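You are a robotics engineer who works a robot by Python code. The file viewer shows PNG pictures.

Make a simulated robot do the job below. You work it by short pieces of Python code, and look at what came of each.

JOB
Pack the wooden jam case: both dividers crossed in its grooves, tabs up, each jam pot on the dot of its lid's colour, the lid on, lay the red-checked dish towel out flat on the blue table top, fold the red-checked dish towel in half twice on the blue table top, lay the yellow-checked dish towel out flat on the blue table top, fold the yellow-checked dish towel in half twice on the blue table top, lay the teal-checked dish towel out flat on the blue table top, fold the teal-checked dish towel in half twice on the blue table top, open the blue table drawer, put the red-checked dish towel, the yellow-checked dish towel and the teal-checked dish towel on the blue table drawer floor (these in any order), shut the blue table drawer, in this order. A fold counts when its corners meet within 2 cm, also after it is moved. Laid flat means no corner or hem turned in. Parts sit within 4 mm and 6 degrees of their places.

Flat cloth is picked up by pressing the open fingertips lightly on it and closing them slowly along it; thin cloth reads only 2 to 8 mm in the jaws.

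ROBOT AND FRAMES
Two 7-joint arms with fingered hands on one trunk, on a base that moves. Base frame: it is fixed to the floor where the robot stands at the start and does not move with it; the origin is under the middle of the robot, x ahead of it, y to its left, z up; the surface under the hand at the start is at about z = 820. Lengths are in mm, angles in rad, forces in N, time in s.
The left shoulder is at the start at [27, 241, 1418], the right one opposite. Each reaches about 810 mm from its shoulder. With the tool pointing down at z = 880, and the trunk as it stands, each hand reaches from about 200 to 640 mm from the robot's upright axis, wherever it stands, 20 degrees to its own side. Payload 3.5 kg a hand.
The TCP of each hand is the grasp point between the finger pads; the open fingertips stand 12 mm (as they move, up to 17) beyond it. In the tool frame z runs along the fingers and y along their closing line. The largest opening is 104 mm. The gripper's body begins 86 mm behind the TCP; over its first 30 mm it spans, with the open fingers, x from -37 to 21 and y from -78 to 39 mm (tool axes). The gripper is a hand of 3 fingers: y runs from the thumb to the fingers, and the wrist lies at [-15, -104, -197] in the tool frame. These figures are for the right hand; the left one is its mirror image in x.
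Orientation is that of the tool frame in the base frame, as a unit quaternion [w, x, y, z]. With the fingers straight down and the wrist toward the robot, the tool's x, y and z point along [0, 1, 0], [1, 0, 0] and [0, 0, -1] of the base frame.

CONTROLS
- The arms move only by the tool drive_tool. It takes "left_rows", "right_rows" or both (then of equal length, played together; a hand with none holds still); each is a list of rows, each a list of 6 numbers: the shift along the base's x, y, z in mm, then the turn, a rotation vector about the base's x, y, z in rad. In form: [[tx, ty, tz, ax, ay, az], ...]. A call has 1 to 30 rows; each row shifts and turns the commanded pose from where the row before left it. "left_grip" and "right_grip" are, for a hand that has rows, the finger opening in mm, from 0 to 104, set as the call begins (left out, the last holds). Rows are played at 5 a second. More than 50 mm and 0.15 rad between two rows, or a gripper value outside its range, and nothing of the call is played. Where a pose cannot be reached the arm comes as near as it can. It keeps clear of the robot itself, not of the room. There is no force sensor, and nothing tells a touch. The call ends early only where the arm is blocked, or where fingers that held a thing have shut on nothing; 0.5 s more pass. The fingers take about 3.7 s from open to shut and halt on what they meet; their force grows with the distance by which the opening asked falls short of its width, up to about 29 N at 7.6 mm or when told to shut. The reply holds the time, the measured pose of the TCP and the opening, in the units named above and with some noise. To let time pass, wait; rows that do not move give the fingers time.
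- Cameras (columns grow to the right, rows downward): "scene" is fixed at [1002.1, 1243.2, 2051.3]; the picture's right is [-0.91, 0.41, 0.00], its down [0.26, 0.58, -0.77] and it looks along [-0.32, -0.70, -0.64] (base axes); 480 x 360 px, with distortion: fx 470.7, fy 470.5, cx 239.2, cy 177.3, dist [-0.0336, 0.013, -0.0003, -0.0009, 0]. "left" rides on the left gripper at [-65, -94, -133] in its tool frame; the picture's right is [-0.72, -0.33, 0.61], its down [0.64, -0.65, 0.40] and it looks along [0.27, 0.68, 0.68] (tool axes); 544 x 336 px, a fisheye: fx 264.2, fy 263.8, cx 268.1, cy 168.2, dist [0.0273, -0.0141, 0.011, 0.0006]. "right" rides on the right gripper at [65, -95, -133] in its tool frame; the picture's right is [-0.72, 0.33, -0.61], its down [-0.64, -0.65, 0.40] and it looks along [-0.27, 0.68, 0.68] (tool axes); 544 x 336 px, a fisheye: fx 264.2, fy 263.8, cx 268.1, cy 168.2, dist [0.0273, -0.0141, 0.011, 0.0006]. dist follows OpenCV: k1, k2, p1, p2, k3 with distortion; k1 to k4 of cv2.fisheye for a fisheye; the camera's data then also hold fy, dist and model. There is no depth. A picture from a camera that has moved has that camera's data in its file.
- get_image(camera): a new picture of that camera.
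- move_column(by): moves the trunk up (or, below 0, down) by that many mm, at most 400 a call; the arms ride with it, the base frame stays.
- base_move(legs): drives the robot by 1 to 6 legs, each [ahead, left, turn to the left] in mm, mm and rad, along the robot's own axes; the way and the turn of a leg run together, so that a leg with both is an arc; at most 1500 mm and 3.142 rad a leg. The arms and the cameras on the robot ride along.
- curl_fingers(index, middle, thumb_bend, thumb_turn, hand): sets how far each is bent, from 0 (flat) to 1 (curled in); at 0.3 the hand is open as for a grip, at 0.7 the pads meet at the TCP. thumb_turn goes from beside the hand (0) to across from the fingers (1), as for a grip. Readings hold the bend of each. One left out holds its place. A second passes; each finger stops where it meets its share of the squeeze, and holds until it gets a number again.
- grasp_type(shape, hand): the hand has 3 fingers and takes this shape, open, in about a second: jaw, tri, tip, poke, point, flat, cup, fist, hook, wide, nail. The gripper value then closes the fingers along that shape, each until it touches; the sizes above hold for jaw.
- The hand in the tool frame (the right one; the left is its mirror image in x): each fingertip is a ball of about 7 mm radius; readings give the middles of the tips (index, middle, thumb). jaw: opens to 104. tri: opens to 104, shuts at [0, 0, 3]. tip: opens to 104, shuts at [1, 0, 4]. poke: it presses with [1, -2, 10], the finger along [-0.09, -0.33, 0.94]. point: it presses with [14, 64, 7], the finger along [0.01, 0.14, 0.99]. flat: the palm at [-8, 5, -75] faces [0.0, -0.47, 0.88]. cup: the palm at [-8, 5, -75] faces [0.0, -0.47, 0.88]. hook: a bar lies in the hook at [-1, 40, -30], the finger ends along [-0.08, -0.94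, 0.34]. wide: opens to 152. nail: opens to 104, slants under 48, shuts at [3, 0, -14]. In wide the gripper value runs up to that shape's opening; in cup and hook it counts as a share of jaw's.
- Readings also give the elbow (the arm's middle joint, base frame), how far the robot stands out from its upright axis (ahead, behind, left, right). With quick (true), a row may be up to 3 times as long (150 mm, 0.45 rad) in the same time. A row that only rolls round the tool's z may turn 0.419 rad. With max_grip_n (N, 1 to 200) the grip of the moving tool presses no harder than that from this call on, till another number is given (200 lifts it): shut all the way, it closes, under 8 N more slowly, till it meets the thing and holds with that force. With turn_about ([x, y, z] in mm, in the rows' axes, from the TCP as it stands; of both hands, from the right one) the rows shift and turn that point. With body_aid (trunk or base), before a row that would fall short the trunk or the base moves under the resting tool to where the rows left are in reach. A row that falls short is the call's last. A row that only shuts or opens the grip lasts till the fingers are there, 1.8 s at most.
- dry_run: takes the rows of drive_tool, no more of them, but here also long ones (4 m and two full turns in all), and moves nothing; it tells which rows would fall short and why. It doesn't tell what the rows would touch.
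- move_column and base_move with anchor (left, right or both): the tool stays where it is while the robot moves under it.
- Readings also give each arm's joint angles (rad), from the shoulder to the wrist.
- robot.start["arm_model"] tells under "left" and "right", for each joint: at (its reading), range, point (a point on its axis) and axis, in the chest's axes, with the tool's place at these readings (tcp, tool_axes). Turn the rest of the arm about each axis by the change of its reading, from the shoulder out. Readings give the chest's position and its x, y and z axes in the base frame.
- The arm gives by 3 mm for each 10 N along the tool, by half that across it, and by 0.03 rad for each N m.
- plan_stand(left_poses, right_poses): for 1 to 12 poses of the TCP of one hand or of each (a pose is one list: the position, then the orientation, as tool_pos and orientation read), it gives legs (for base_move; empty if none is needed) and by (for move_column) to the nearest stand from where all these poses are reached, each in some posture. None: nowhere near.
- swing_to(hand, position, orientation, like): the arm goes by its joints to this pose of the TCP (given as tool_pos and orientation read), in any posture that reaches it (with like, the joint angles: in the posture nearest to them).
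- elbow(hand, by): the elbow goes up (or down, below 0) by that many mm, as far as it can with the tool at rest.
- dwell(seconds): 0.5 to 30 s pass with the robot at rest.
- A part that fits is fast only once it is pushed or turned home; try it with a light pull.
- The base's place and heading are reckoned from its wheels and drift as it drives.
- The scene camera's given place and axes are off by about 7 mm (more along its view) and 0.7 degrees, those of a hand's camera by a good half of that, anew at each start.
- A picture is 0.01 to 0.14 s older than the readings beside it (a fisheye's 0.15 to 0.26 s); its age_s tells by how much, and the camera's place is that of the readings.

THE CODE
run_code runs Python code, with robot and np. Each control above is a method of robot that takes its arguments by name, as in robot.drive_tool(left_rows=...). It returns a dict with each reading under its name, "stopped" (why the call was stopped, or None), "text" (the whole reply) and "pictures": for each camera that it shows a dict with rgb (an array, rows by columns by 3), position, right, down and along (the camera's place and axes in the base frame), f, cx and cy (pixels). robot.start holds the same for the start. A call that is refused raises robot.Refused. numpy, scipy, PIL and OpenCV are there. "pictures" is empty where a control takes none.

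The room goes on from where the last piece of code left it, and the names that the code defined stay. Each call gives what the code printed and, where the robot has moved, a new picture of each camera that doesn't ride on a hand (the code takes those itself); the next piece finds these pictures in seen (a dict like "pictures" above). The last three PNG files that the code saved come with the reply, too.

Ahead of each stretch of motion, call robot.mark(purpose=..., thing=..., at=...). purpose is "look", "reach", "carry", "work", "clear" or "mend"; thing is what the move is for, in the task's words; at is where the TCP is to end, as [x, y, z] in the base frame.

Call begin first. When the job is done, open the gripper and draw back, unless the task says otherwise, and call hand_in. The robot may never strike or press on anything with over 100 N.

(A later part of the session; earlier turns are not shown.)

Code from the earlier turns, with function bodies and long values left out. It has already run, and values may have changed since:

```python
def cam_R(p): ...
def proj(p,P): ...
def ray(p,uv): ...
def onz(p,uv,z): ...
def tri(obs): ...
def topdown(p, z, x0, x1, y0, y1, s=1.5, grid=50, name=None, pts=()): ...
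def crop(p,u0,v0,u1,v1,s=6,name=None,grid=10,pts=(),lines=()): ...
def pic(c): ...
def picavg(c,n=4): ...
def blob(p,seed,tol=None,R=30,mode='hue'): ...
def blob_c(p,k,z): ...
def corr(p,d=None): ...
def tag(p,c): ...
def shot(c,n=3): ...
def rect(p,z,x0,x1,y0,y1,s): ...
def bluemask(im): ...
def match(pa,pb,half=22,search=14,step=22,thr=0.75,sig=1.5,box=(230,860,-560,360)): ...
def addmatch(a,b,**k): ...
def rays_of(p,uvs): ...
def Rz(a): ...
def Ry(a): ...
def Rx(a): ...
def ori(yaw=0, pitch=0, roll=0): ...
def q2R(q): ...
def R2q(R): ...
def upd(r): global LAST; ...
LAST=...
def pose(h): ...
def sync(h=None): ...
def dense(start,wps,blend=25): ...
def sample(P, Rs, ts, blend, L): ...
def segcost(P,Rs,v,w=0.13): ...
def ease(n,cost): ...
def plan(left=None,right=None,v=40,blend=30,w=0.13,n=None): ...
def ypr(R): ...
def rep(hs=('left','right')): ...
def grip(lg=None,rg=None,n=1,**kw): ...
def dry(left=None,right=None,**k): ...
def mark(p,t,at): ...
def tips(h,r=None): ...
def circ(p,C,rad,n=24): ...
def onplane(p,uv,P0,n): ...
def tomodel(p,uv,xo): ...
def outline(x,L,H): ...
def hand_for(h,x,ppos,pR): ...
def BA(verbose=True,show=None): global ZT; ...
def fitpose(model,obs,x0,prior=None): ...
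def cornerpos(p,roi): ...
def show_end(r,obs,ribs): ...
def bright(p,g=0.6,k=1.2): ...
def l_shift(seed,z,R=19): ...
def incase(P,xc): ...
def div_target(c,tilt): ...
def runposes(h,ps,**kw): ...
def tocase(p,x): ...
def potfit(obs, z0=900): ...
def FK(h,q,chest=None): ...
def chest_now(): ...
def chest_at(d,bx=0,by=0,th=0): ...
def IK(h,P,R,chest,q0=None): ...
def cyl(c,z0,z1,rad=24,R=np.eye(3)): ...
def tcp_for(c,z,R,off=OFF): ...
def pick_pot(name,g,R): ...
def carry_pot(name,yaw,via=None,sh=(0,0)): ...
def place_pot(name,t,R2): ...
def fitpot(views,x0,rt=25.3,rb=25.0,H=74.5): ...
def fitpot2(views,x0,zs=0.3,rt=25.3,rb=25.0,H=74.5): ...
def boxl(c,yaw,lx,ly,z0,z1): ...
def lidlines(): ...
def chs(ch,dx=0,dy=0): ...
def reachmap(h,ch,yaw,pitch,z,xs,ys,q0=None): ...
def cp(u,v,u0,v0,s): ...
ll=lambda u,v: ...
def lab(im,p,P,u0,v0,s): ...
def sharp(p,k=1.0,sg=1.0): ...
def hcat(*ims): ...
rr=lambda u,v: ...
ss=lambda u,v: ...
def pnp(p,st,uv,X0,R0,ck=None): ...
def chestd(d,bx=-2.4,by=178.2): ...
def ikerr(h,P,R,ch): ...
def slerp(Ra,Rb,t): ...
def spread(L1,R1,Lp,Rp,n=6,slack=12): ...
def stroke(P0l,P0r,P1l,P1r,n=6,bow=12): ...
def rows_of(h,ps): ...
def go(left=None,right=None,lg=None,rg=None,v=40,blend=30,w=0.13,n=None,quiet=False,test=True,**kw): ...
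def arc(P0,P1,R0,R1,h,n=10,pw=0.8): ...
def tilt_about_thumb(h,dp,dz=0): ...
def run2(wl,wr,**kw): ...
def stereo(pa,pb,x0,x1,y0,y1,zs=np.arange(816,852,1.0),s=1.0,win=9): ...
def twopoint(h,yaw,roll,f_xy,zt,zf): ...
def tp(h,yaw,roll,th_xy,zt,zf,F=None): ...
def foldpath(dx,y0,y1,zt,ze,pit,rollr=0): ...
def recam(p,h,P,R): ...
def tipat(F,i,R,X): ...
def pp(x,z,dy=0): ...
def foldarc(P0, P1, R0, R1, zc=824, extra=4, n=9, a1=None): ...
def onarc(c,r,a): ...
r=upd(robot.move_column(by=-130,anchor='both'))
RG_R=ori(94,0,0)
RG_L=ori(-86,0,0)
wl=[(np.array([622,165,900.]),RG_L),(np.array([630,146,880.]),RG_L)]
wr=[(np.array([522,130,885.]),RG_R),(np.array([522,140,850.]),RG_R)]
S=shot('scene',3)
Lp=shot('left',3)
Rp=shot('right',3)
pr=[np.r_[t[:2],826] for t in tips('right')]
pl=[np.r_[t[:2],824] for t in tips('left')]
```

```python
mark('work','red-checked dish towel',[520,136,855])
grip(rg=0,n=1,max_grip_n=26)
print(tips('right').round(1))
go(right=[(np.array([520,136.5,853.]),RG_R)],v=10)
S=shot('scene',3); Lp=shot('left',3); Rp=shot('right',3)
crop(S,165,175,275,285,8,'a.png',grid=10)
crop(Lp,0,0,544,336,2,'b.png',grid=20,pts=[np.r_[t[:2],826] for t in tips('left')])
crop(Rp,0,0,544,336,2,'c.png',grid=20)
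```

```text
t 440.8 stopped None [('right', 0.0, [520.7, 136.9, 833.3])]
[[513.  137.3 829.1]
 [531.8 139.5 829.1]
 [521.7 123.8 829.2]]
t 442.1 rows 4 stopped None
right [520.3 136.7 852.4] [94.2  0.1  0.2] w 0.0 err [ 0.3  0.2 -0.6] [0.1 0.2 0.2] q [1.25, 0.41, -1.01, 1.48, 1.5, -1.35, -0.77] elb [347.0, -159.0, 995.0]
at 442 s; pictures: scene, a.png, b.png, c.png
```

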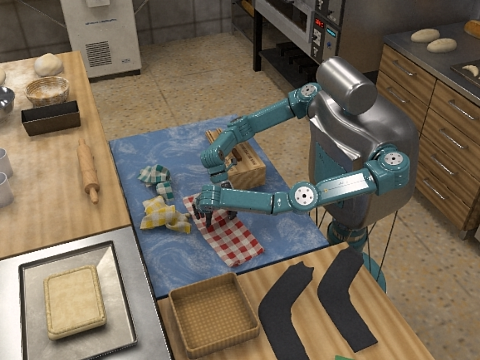

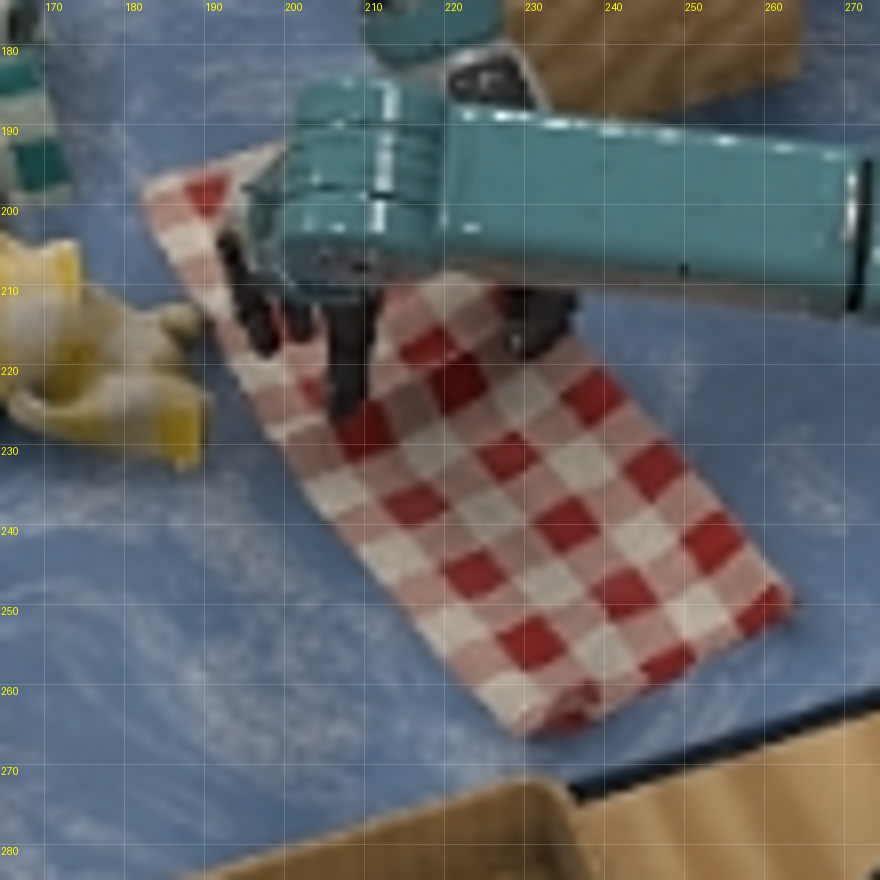

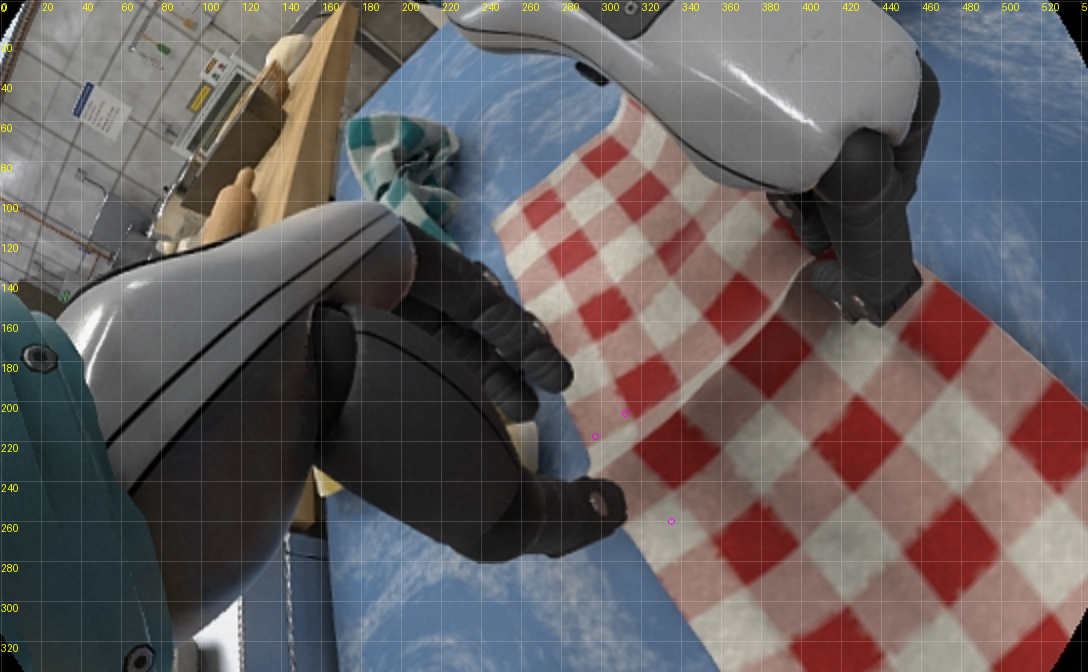

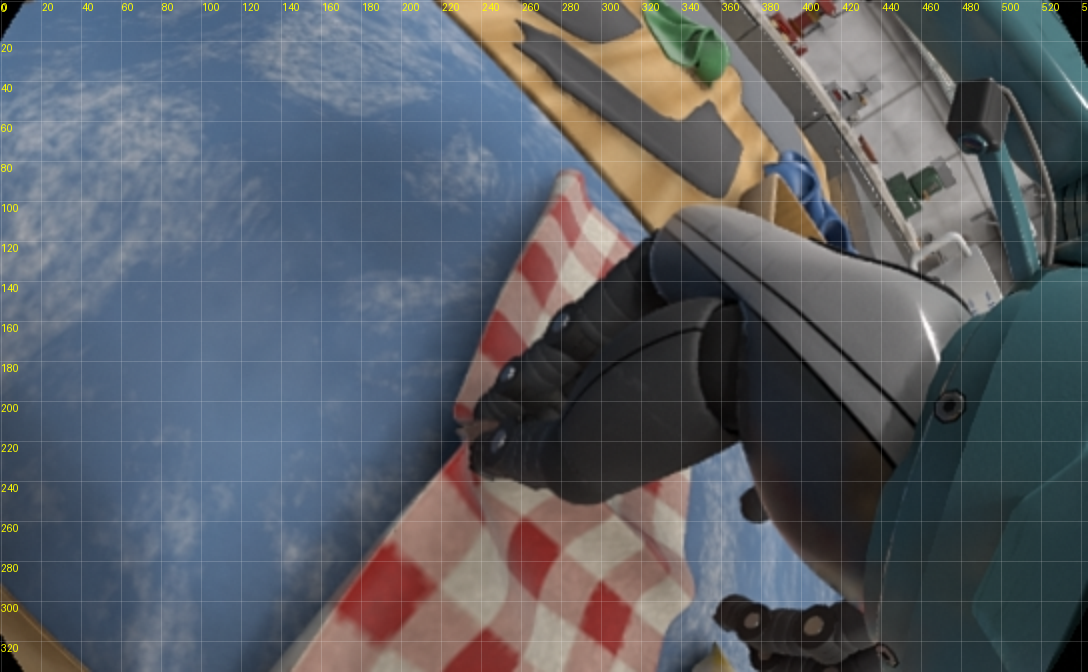

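```python
crop(Lp,270,170,380,280,9,'a.png',grid=10,pts=[np.r_[t[:2],826] for t in tips('left')])
crop(Rp,250,230,370,336,9,'b.png',grid=10,pts=[np.r_[t[:2],826] for t in tips('left')])
print(tri([(Lp,(294,237)),(Rp,(346,294))]))
topdown(S,824,440,700,-120,400,2.4,grid=20,name='c.png')
```

```text
(array([644.7, 142.9, 839.4]), [[1.7, 0.1], [1.1, 0.9]])
at 442 s; pictures: a.png, b.png, c.png
```

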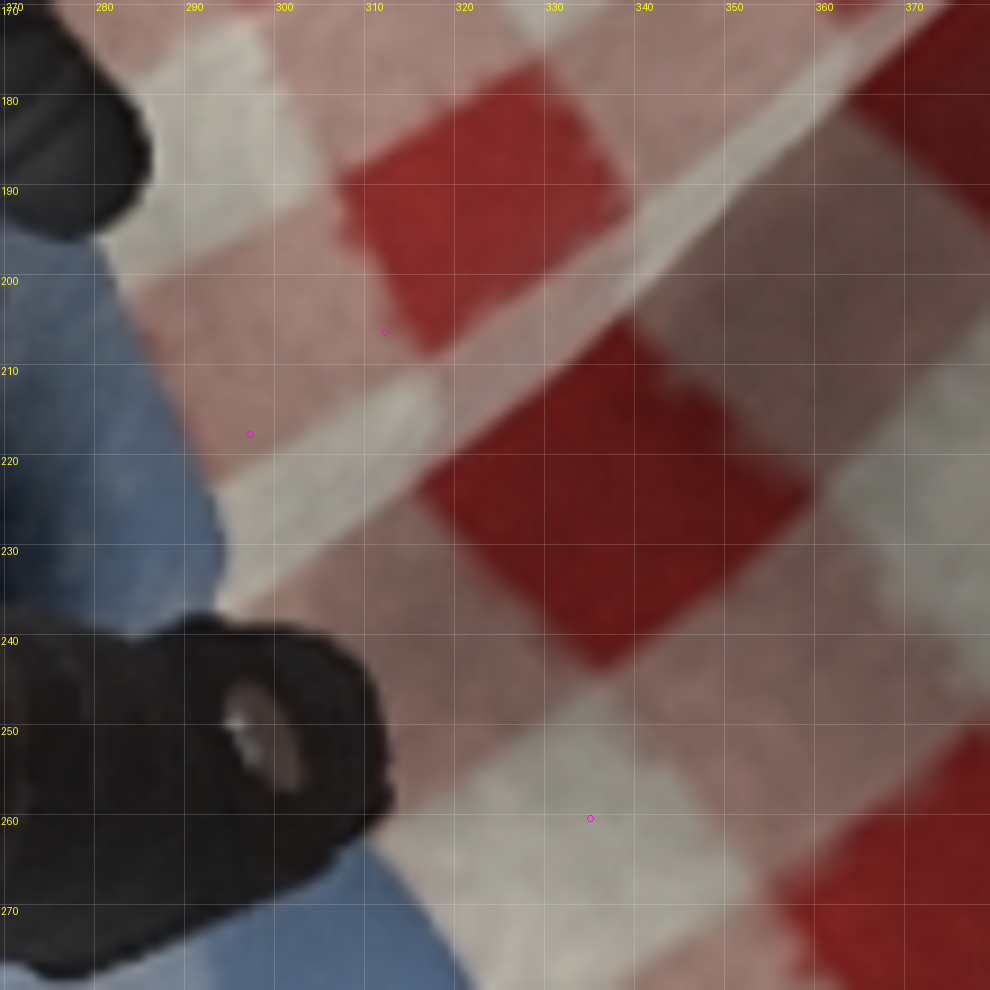

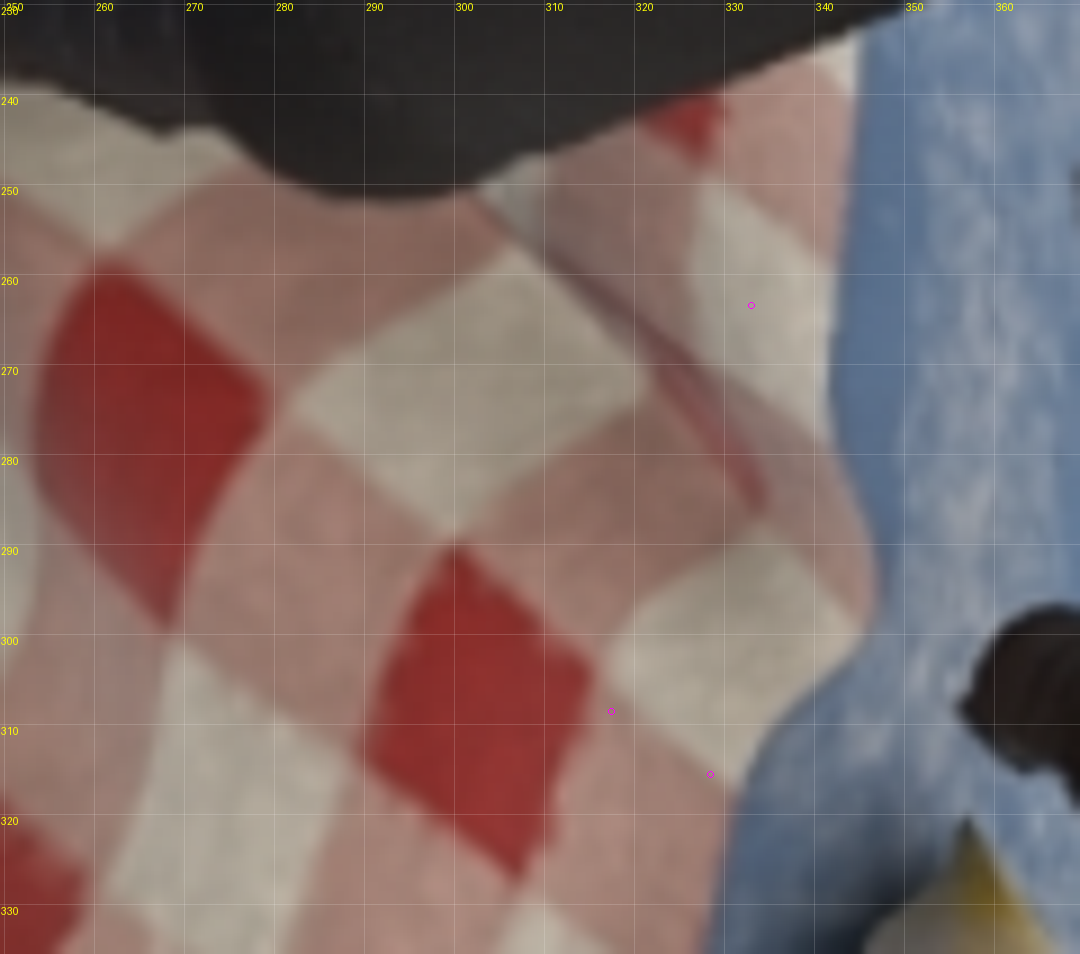

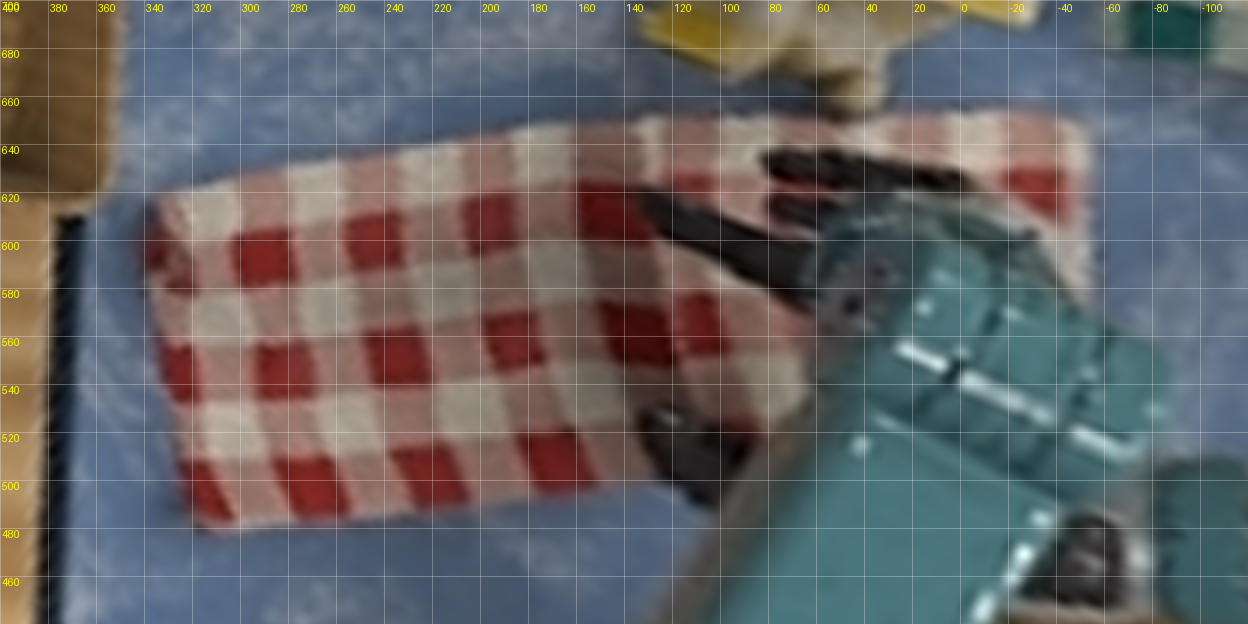

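```python
for a,b in (((315.5,224),(334,288)),((317.5,210),(316,305)),((336.5,245),(327,270)),((339,204),(322,272))): print(tri([(Lp,a),(Rp,b)]))
mark('reach','red-checked dish towel',[624,143,829.5])
RG_L=ori(-85,0,0)
go(left=[(np.array([624,144,850.]),RG_L),(np.array([624,144,829.5]),RG_L)],v=12,blend=5)
print(tips('left').round(1))
Lp=shot('left',3); Rp=shot('right',3)
crop(Lp,220,140,400,300,6,'a.png',grid=10)
crop(Rp,250,200,400,336,7,'b.png',grid=10)
```

```text
(array([626.7, 141.4, 837. ]), [[-0.6, -0.0], [-0.4, -0.4]])
(array([624.8, 124.2, 823.3]), [[-0.8, -0.0], [-0.5, -0.5]])
(array([622.7, 160.6, 825.4]), [[-0.8, -0.0], [-0.4, -0.4]])
(array([601.7, 142.1, 842.7]), [[-0.2, -0.0], [-0.1, -0.1]])
t 443.6 rows 6 stopped None
left [623.9 143.  833.4] [-85.2   0.    0.3] w 36.1 err [-0.1 -1.   3.9] [ 0.  -0.3 -0.2] q [1.48, -0.09, -1.11, 0.52, 1.57, -1.19, -1.06] elb [379.0, 370.0, 1051.0]
[[620.2 117.9 829.8]
 [636.7 118.8 829.2]
 [621.4 169.6 831. ]]
at 444 s; pictures: scene, a.png, b.png
```

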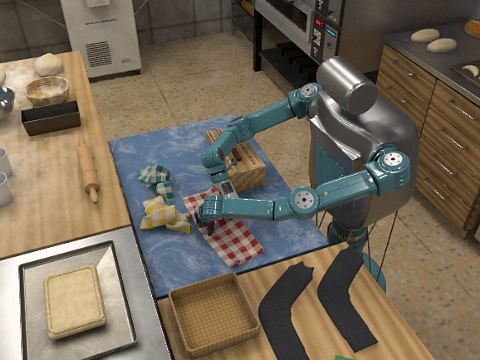

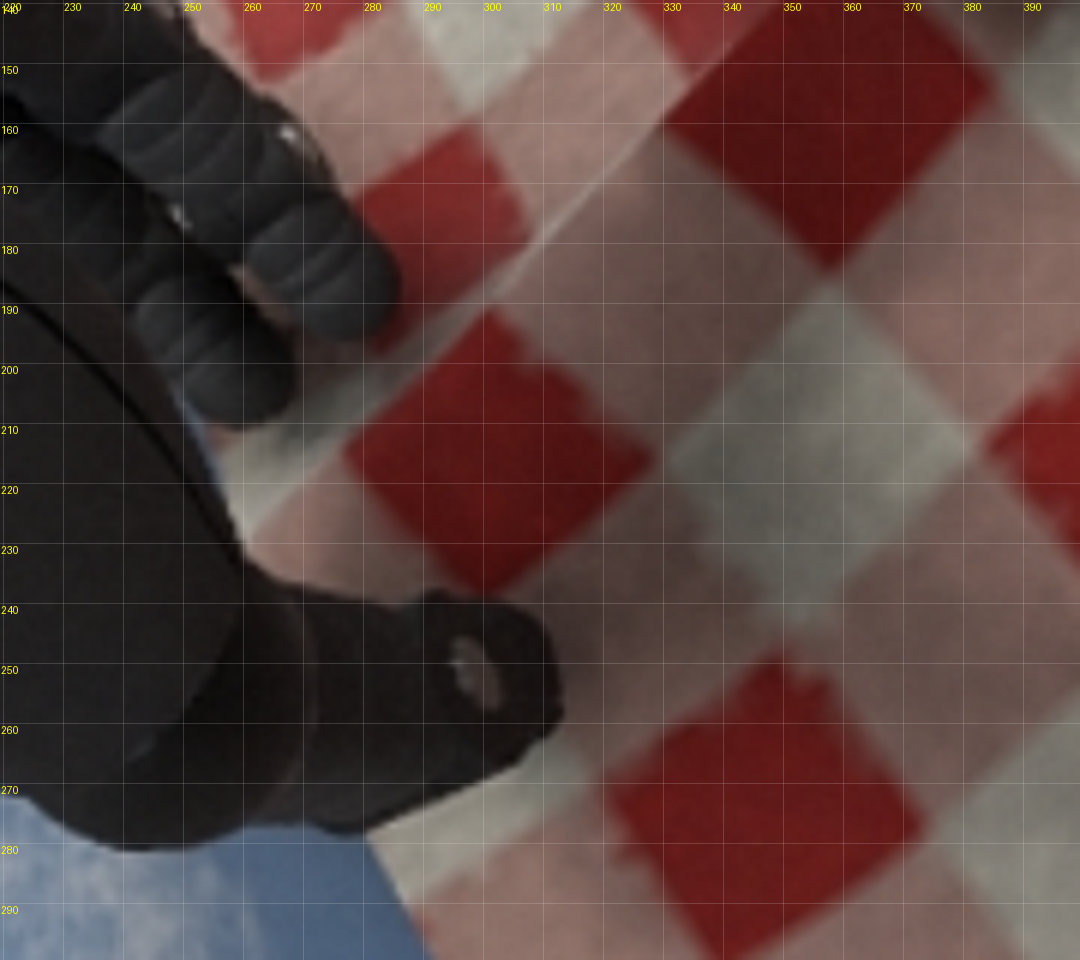

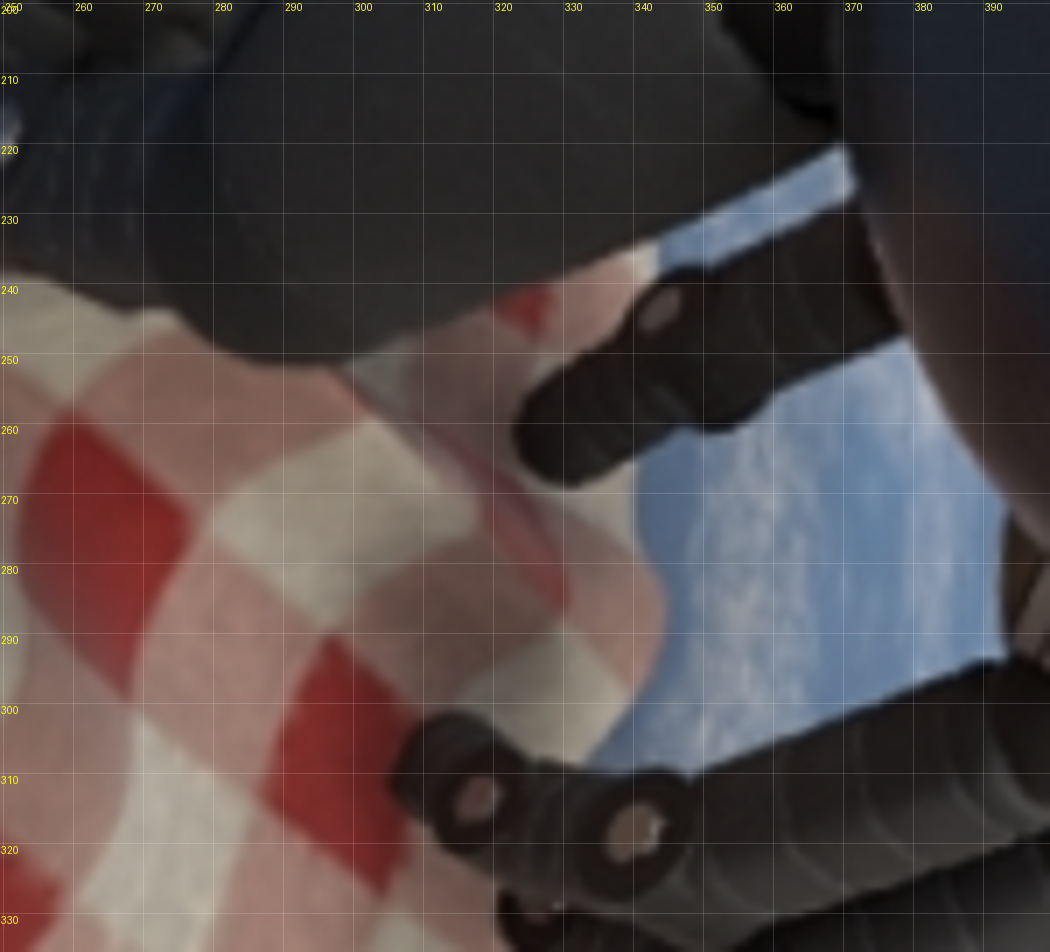

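```python
mark('work','red-checked dish towel',[520,137,1025])
grip(lg=0,n=1,max_grip_n=26)
print(tips('left').round(1))
wl=[(np.array([624,143,853.]),RG_L),(np.array([621,143,940.]),RG_L),(np.array([612,146,1028.]),ori(-87,0,0))]
wr=[(np.array([521,136.5,856.]),RG_R),(np.array([519,136.5,940.]),RG_R),(np.array([510,141,1028.]),ori(92,0,0))]
r=dry(left=wl,right=wr,v=18,blend=8)
```

```text
t 445.9 stopped None [('left', 0.0, [623.7, 141.3, 833.7])]
[[618.3 137.2 829.5]
 [635.7 134.9 829.5]
 [622.6 152.4 830.7]]
13 every row is in reach
left fingertips at the last pose, as now bent (base frame): [[606.0, 142.0, 1023.0], [623.0, 139.0, 1023.0], [611.0, 157.0, 1024.0]]
right fingertips at the last pose, as now bent (base frame): [[503.0, 142.0, 1024.0], [520.0, 144.0, 1024.0], [510.0, 130.0, 1024.0]]
at 446 s; pictures: scene
```

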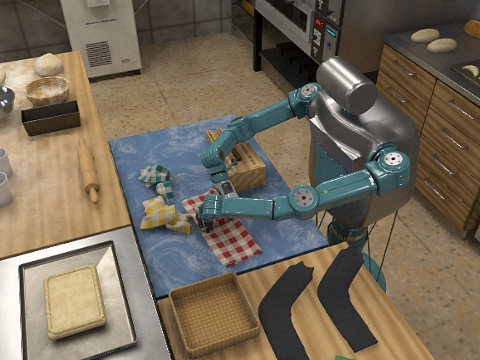

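```python
wl[-1]=(np.array([612,140,1028.]),ori(-87,0,0)); wr[-1]=(np.array([510,143,1028.]),ori(92,0,0))
go(left=wl,right=wr,v=18,blend=8)
S=shot('scene',4); Lp=shot('left',3); Rp=shot('right',3)
crop(S,165,150,275,260,9,'a.png',grid=10)
crop(Lp,0,0,544,336,2,'b.png',grid=20)
crop(Rp,0,0,544,336,2,'c.png',grid=20)
```

```text
t 449.0 rows 13 stopped None
left [ 612.3  139.5 1026.6] [-87.   -0.2   0.3] w 0.0 err [ 0.3 -0.5 -1.4] [ 0.2 -0.3 -0. ] q [1.87, -0.03, -1.29, 0.63, 1.88, -1.38, -0.85] elb [388.0, 386.0, 1161.0]
right [ 510.2  142.8 1026.8] [92.1  0.1  0.1] w 0.0 err [ 0.2 -0.2 -1.2] [0.1 0.1 0.1] q [1.57, 0.38, -0.91, 1.52, 1.66, -1.57, -0.5] elb [378.0, -149.0, 1082.0]
at 451 s; pictures: scene, a.png, b.png, c.png
```

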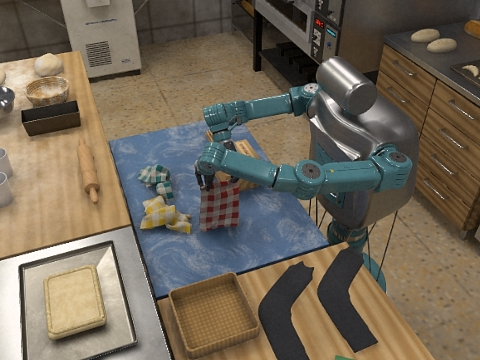

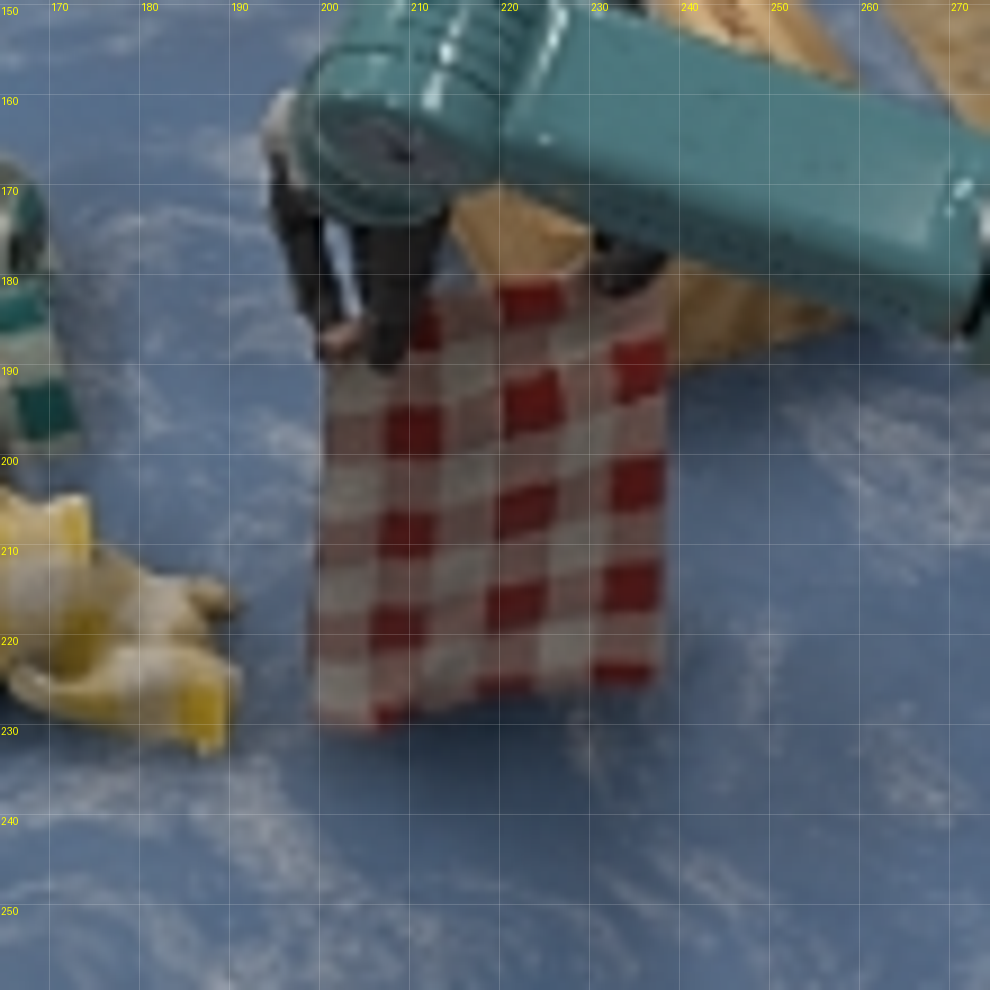

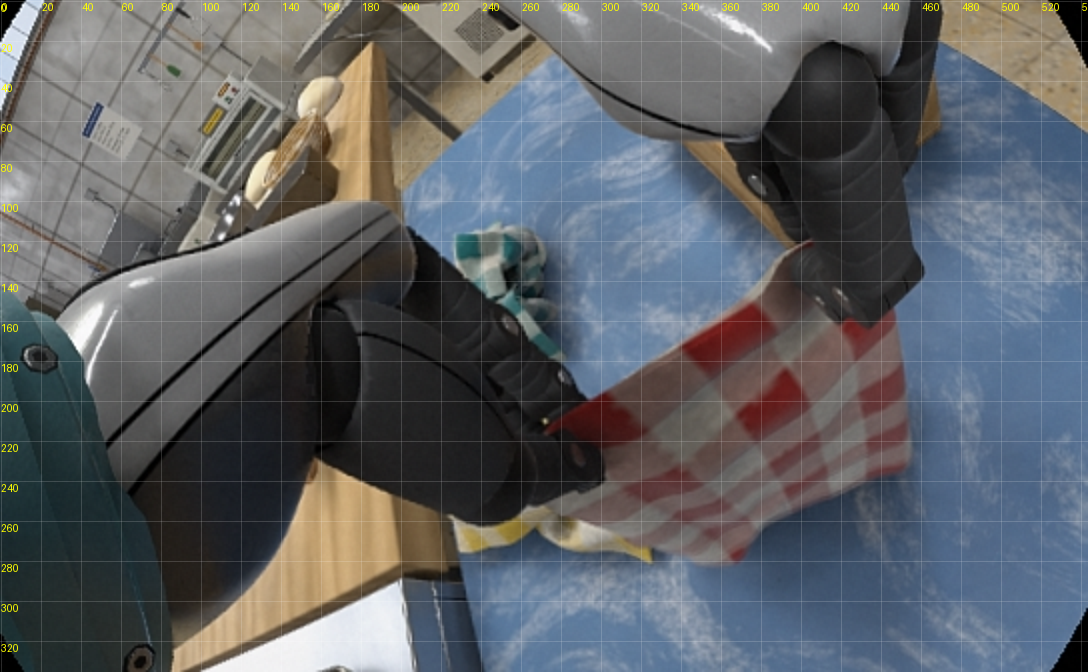

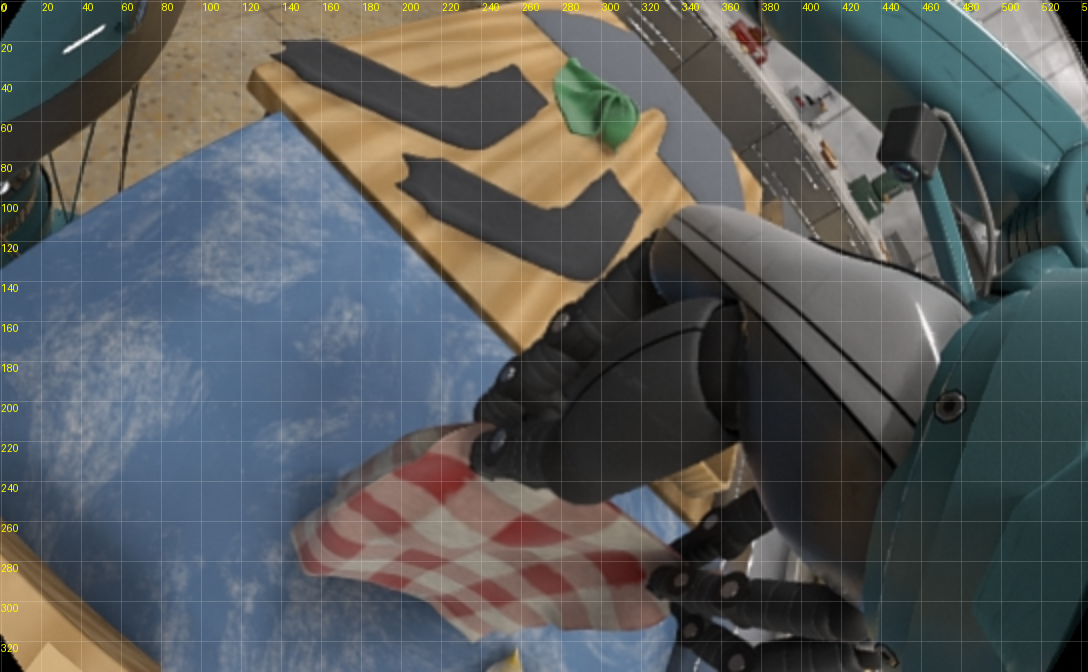

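```python
print(tri([(S,(237.0,225.8)),(Lp,(451,235))]), tri([(S,(206,231)),(Lp,(363,281))]), tri([(S,(199,229.5)),(Lp,(318,266))]))
def pair(xn,y,z,p=0,d=102):
    return (np.array([xn+d,y-4.,z]),ori(-90,-p,0)),(np.array([xn,y+4.,z]),ori(90,p,0))
path=[pair(400,270,1035),pair(295,358,1022),pair(292,345,1004),pair(292,300,990,3),pair(292,220,915,14),pair(292,152,848,22)]
wl=[p[0] for p in path]; wr=[p[1] for p in path]
r=dry(left=wl,right=wr,v=30,blend=10)
```

```text
(array([518.5, 175. , 826.7]), [[-0.2, 0.0], [0.5, -0.1]]) (array([634.4, 164.2, 840.6]), [[-0.3, -0.1], [0.9, 0.1]]) (array([663.5, 133.8, 847.9]), [[-4.1, -3.2], [13.7, 5.4]])
21 every row is in reach
left fingertips at the last pose, as now bent (base frame): [[388.0, 146.0, 842.0], [405.0, 143.0, 840.0], [394.0, 159.0, 848.0]]
right fingertips at the last pose, as now bent (base frame): [[285.0, 159.0, 844.0], [302.0, 160.0, 844.0], [292.0, 148.0, 839.0]]
at 451 s; pictures: scene
```

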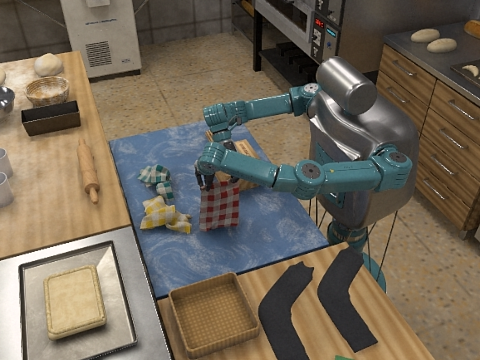

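```python
path=[pair(400,105,1038),pair(300,62,1030),pair(292,80,1014),pair(292,140,996,-3),pair(292,215,922,-14),pair(292,287,848,-22)]
wl=[p[0] for p in path]; wr=[p[1] for p in path]
r=dry(left=wl,right=wr,v=22,blend=10)
```

```text
26 every row is in reach
left fingertips at the last pose, as now bent (base frame): [[388.0, 278.0, 844.0], [405.0, 274.0, 846.0], [394.0, 291.0, 840.0]]
right fingertips at the last pose, as now bent (base frame): [[285.0, 290.0, 843.0], [302.0, 291.0, 843.0], [292.0, 279.0, 848.0]]
at 451 s; pictures: scene
```

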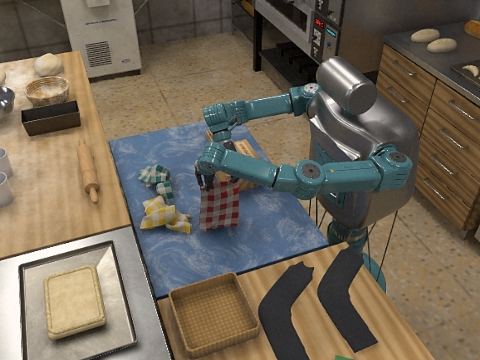

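```python
mark('carry','red-checked dish towel',[292,291,848])
go(left=wl[:2],right=wr[:2],v=26,blend=30)
go(left=wl[2:],right=wr[2:],v=17,blend=8)
S=shot('scene',4); Lp=shot('left',3); Rp=shot('right',3)
crop(S,220,160,340,270,9,'a.png',grid=10)
crop(Lp,0,0,544,336,2,'b.png',grid=20)
crop(Rp,0,0,544,336,2,'c.png',grid=20)
```

```text
t 453.4 rows 11 stopped None
left [ 401.4   57.6 1028.9] [-90.3  -0.1  -0.1] w 0.0 err [-0.6 -0.4 -1.1] [ 0.1  0.1 -0.3] q [1.9, 0.13, -1.38, 1.68, 1.73, -1.12, -0.01] elb [389.0, 434.0, 1168.0]
right [ 299.2   66.3 1029.5] [89.9  0.2  0.2] w 0.0 err [-0.8  0.3 -0.5] [ 0.2  0.2 -0.1] q [1.42, 0.83, -0.69, 2.47, 1.89, -1.48, 0.06] elb [303.0, -270.0, 1069.0]
t 457.9 rows 19 stopped None
left [393.8 283.1 847.2] [-90.   21.8   0.2] w 0.0 err [-0.2  0.1 -0.8] [ 0.2 -0.2  0. ] q [1.15, 1.05, -1.29, 2.07, 1.99, -0.71, -1.0] elb [234.0, 669.0, 1028.0]
right [292.5 291.5 847.2] [ 90.  -21.8   0.2] w 0.0 err [ 0.5  0.5 -0.8] [ 0.2  0.2 -0. ] q [1.48, -0.09, -1.54, 1.84, 1.22, -1.45, 0.35] elb [377.0, -2.0, 1040.0]
at 458 s; pictures: scene, a.png, b.png, c.png
```

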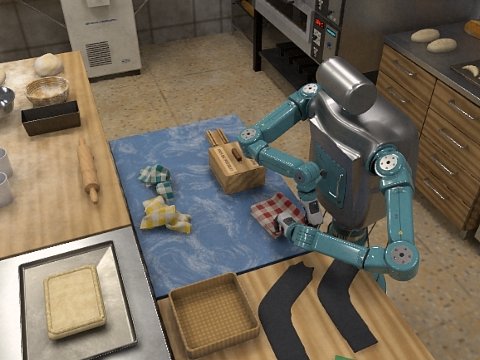

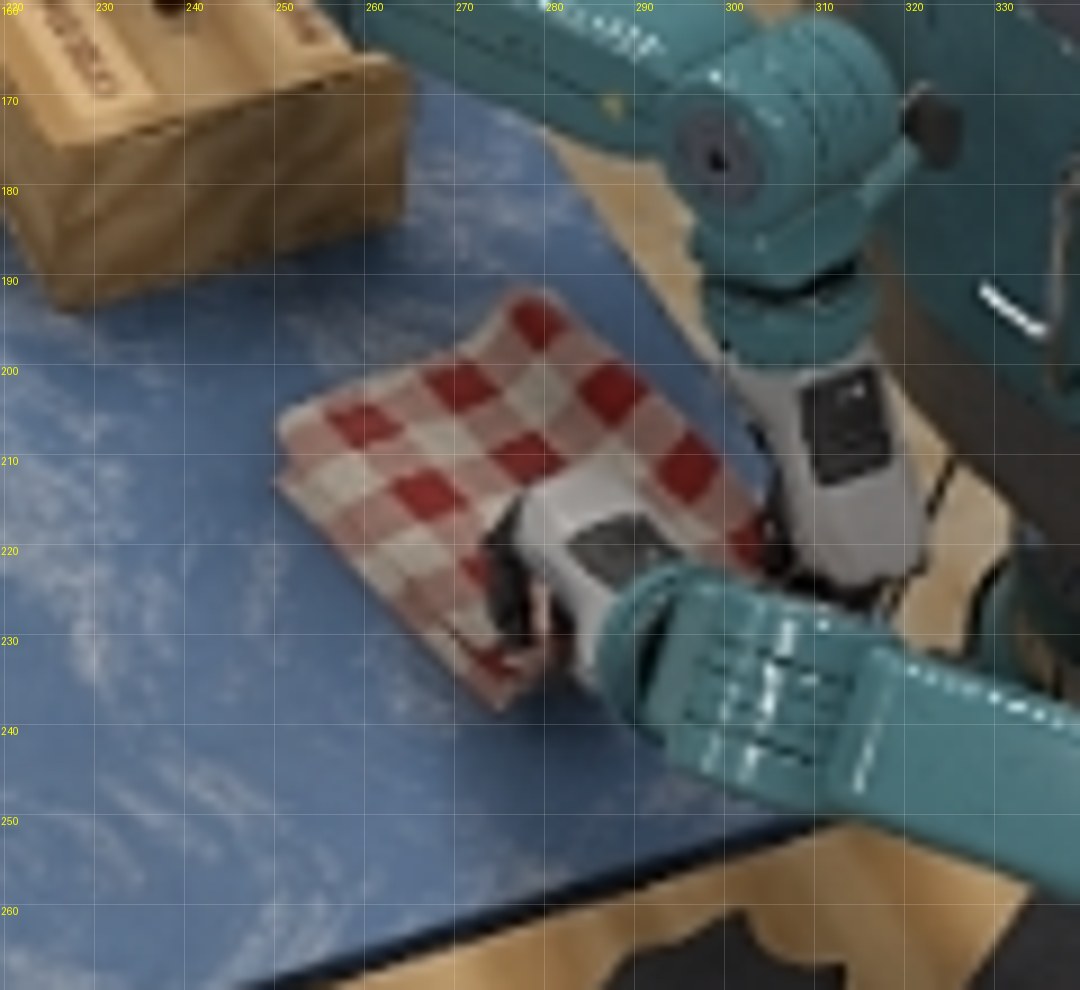

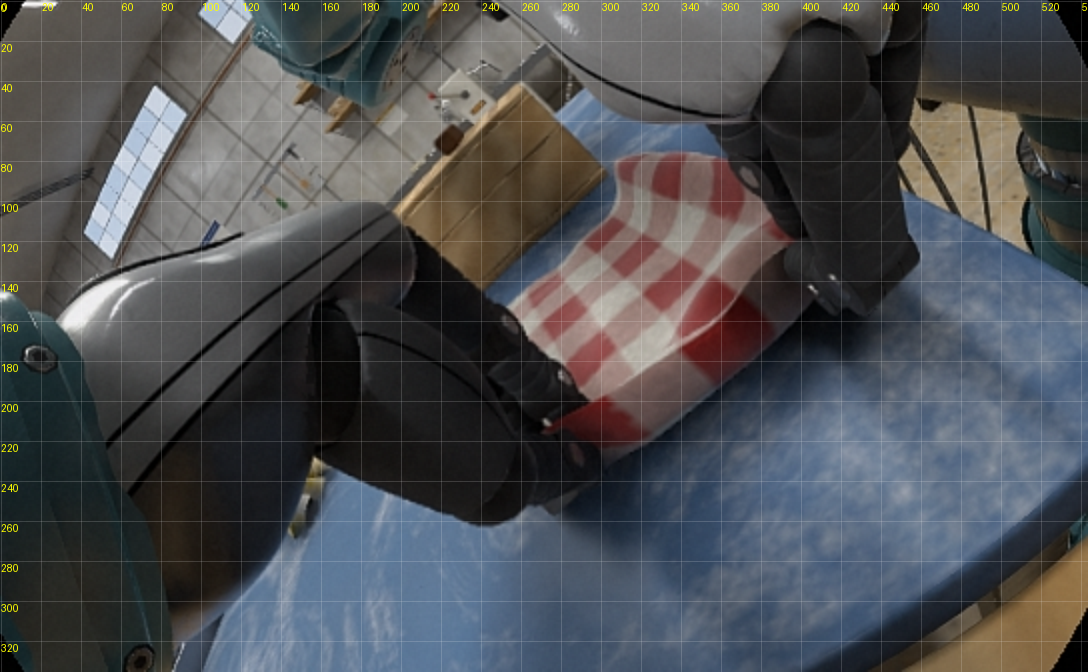

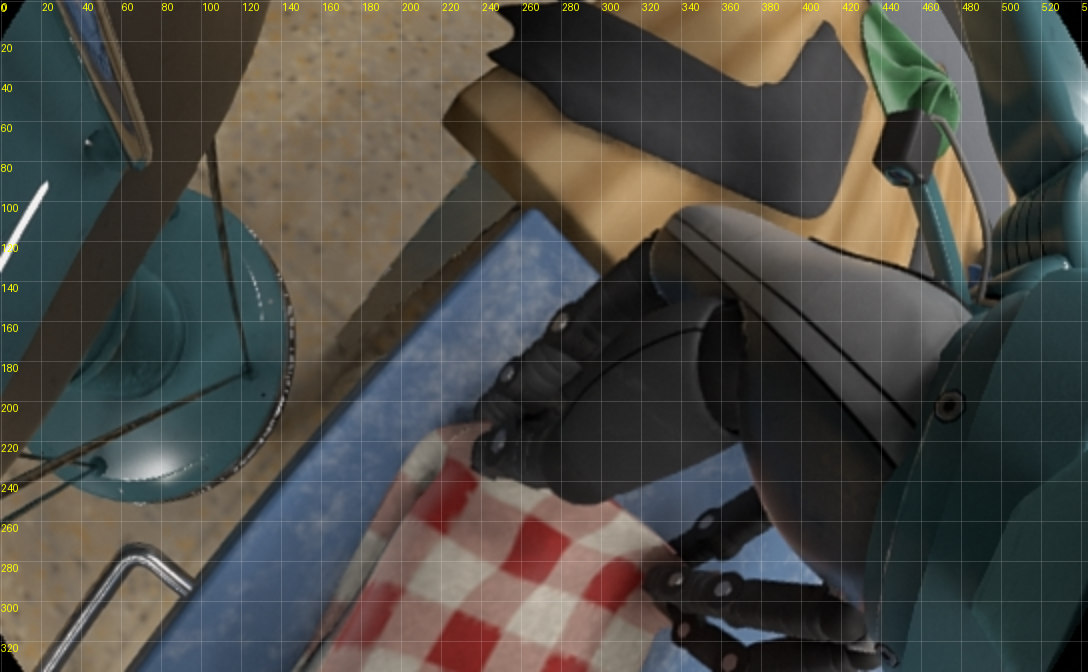

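```python
S=shot('scene',10)
crop(sharp(S),240,185,300,245,16,'a.png',grid=5)
topdown(S,828,240,460,60,340,4,grid=20,name='b.png')
crop(Lp,230,50,400,220,6,'c.png',grid=10)
```

```text
at 458 s; pictures: a.png, b.png, c.png
```

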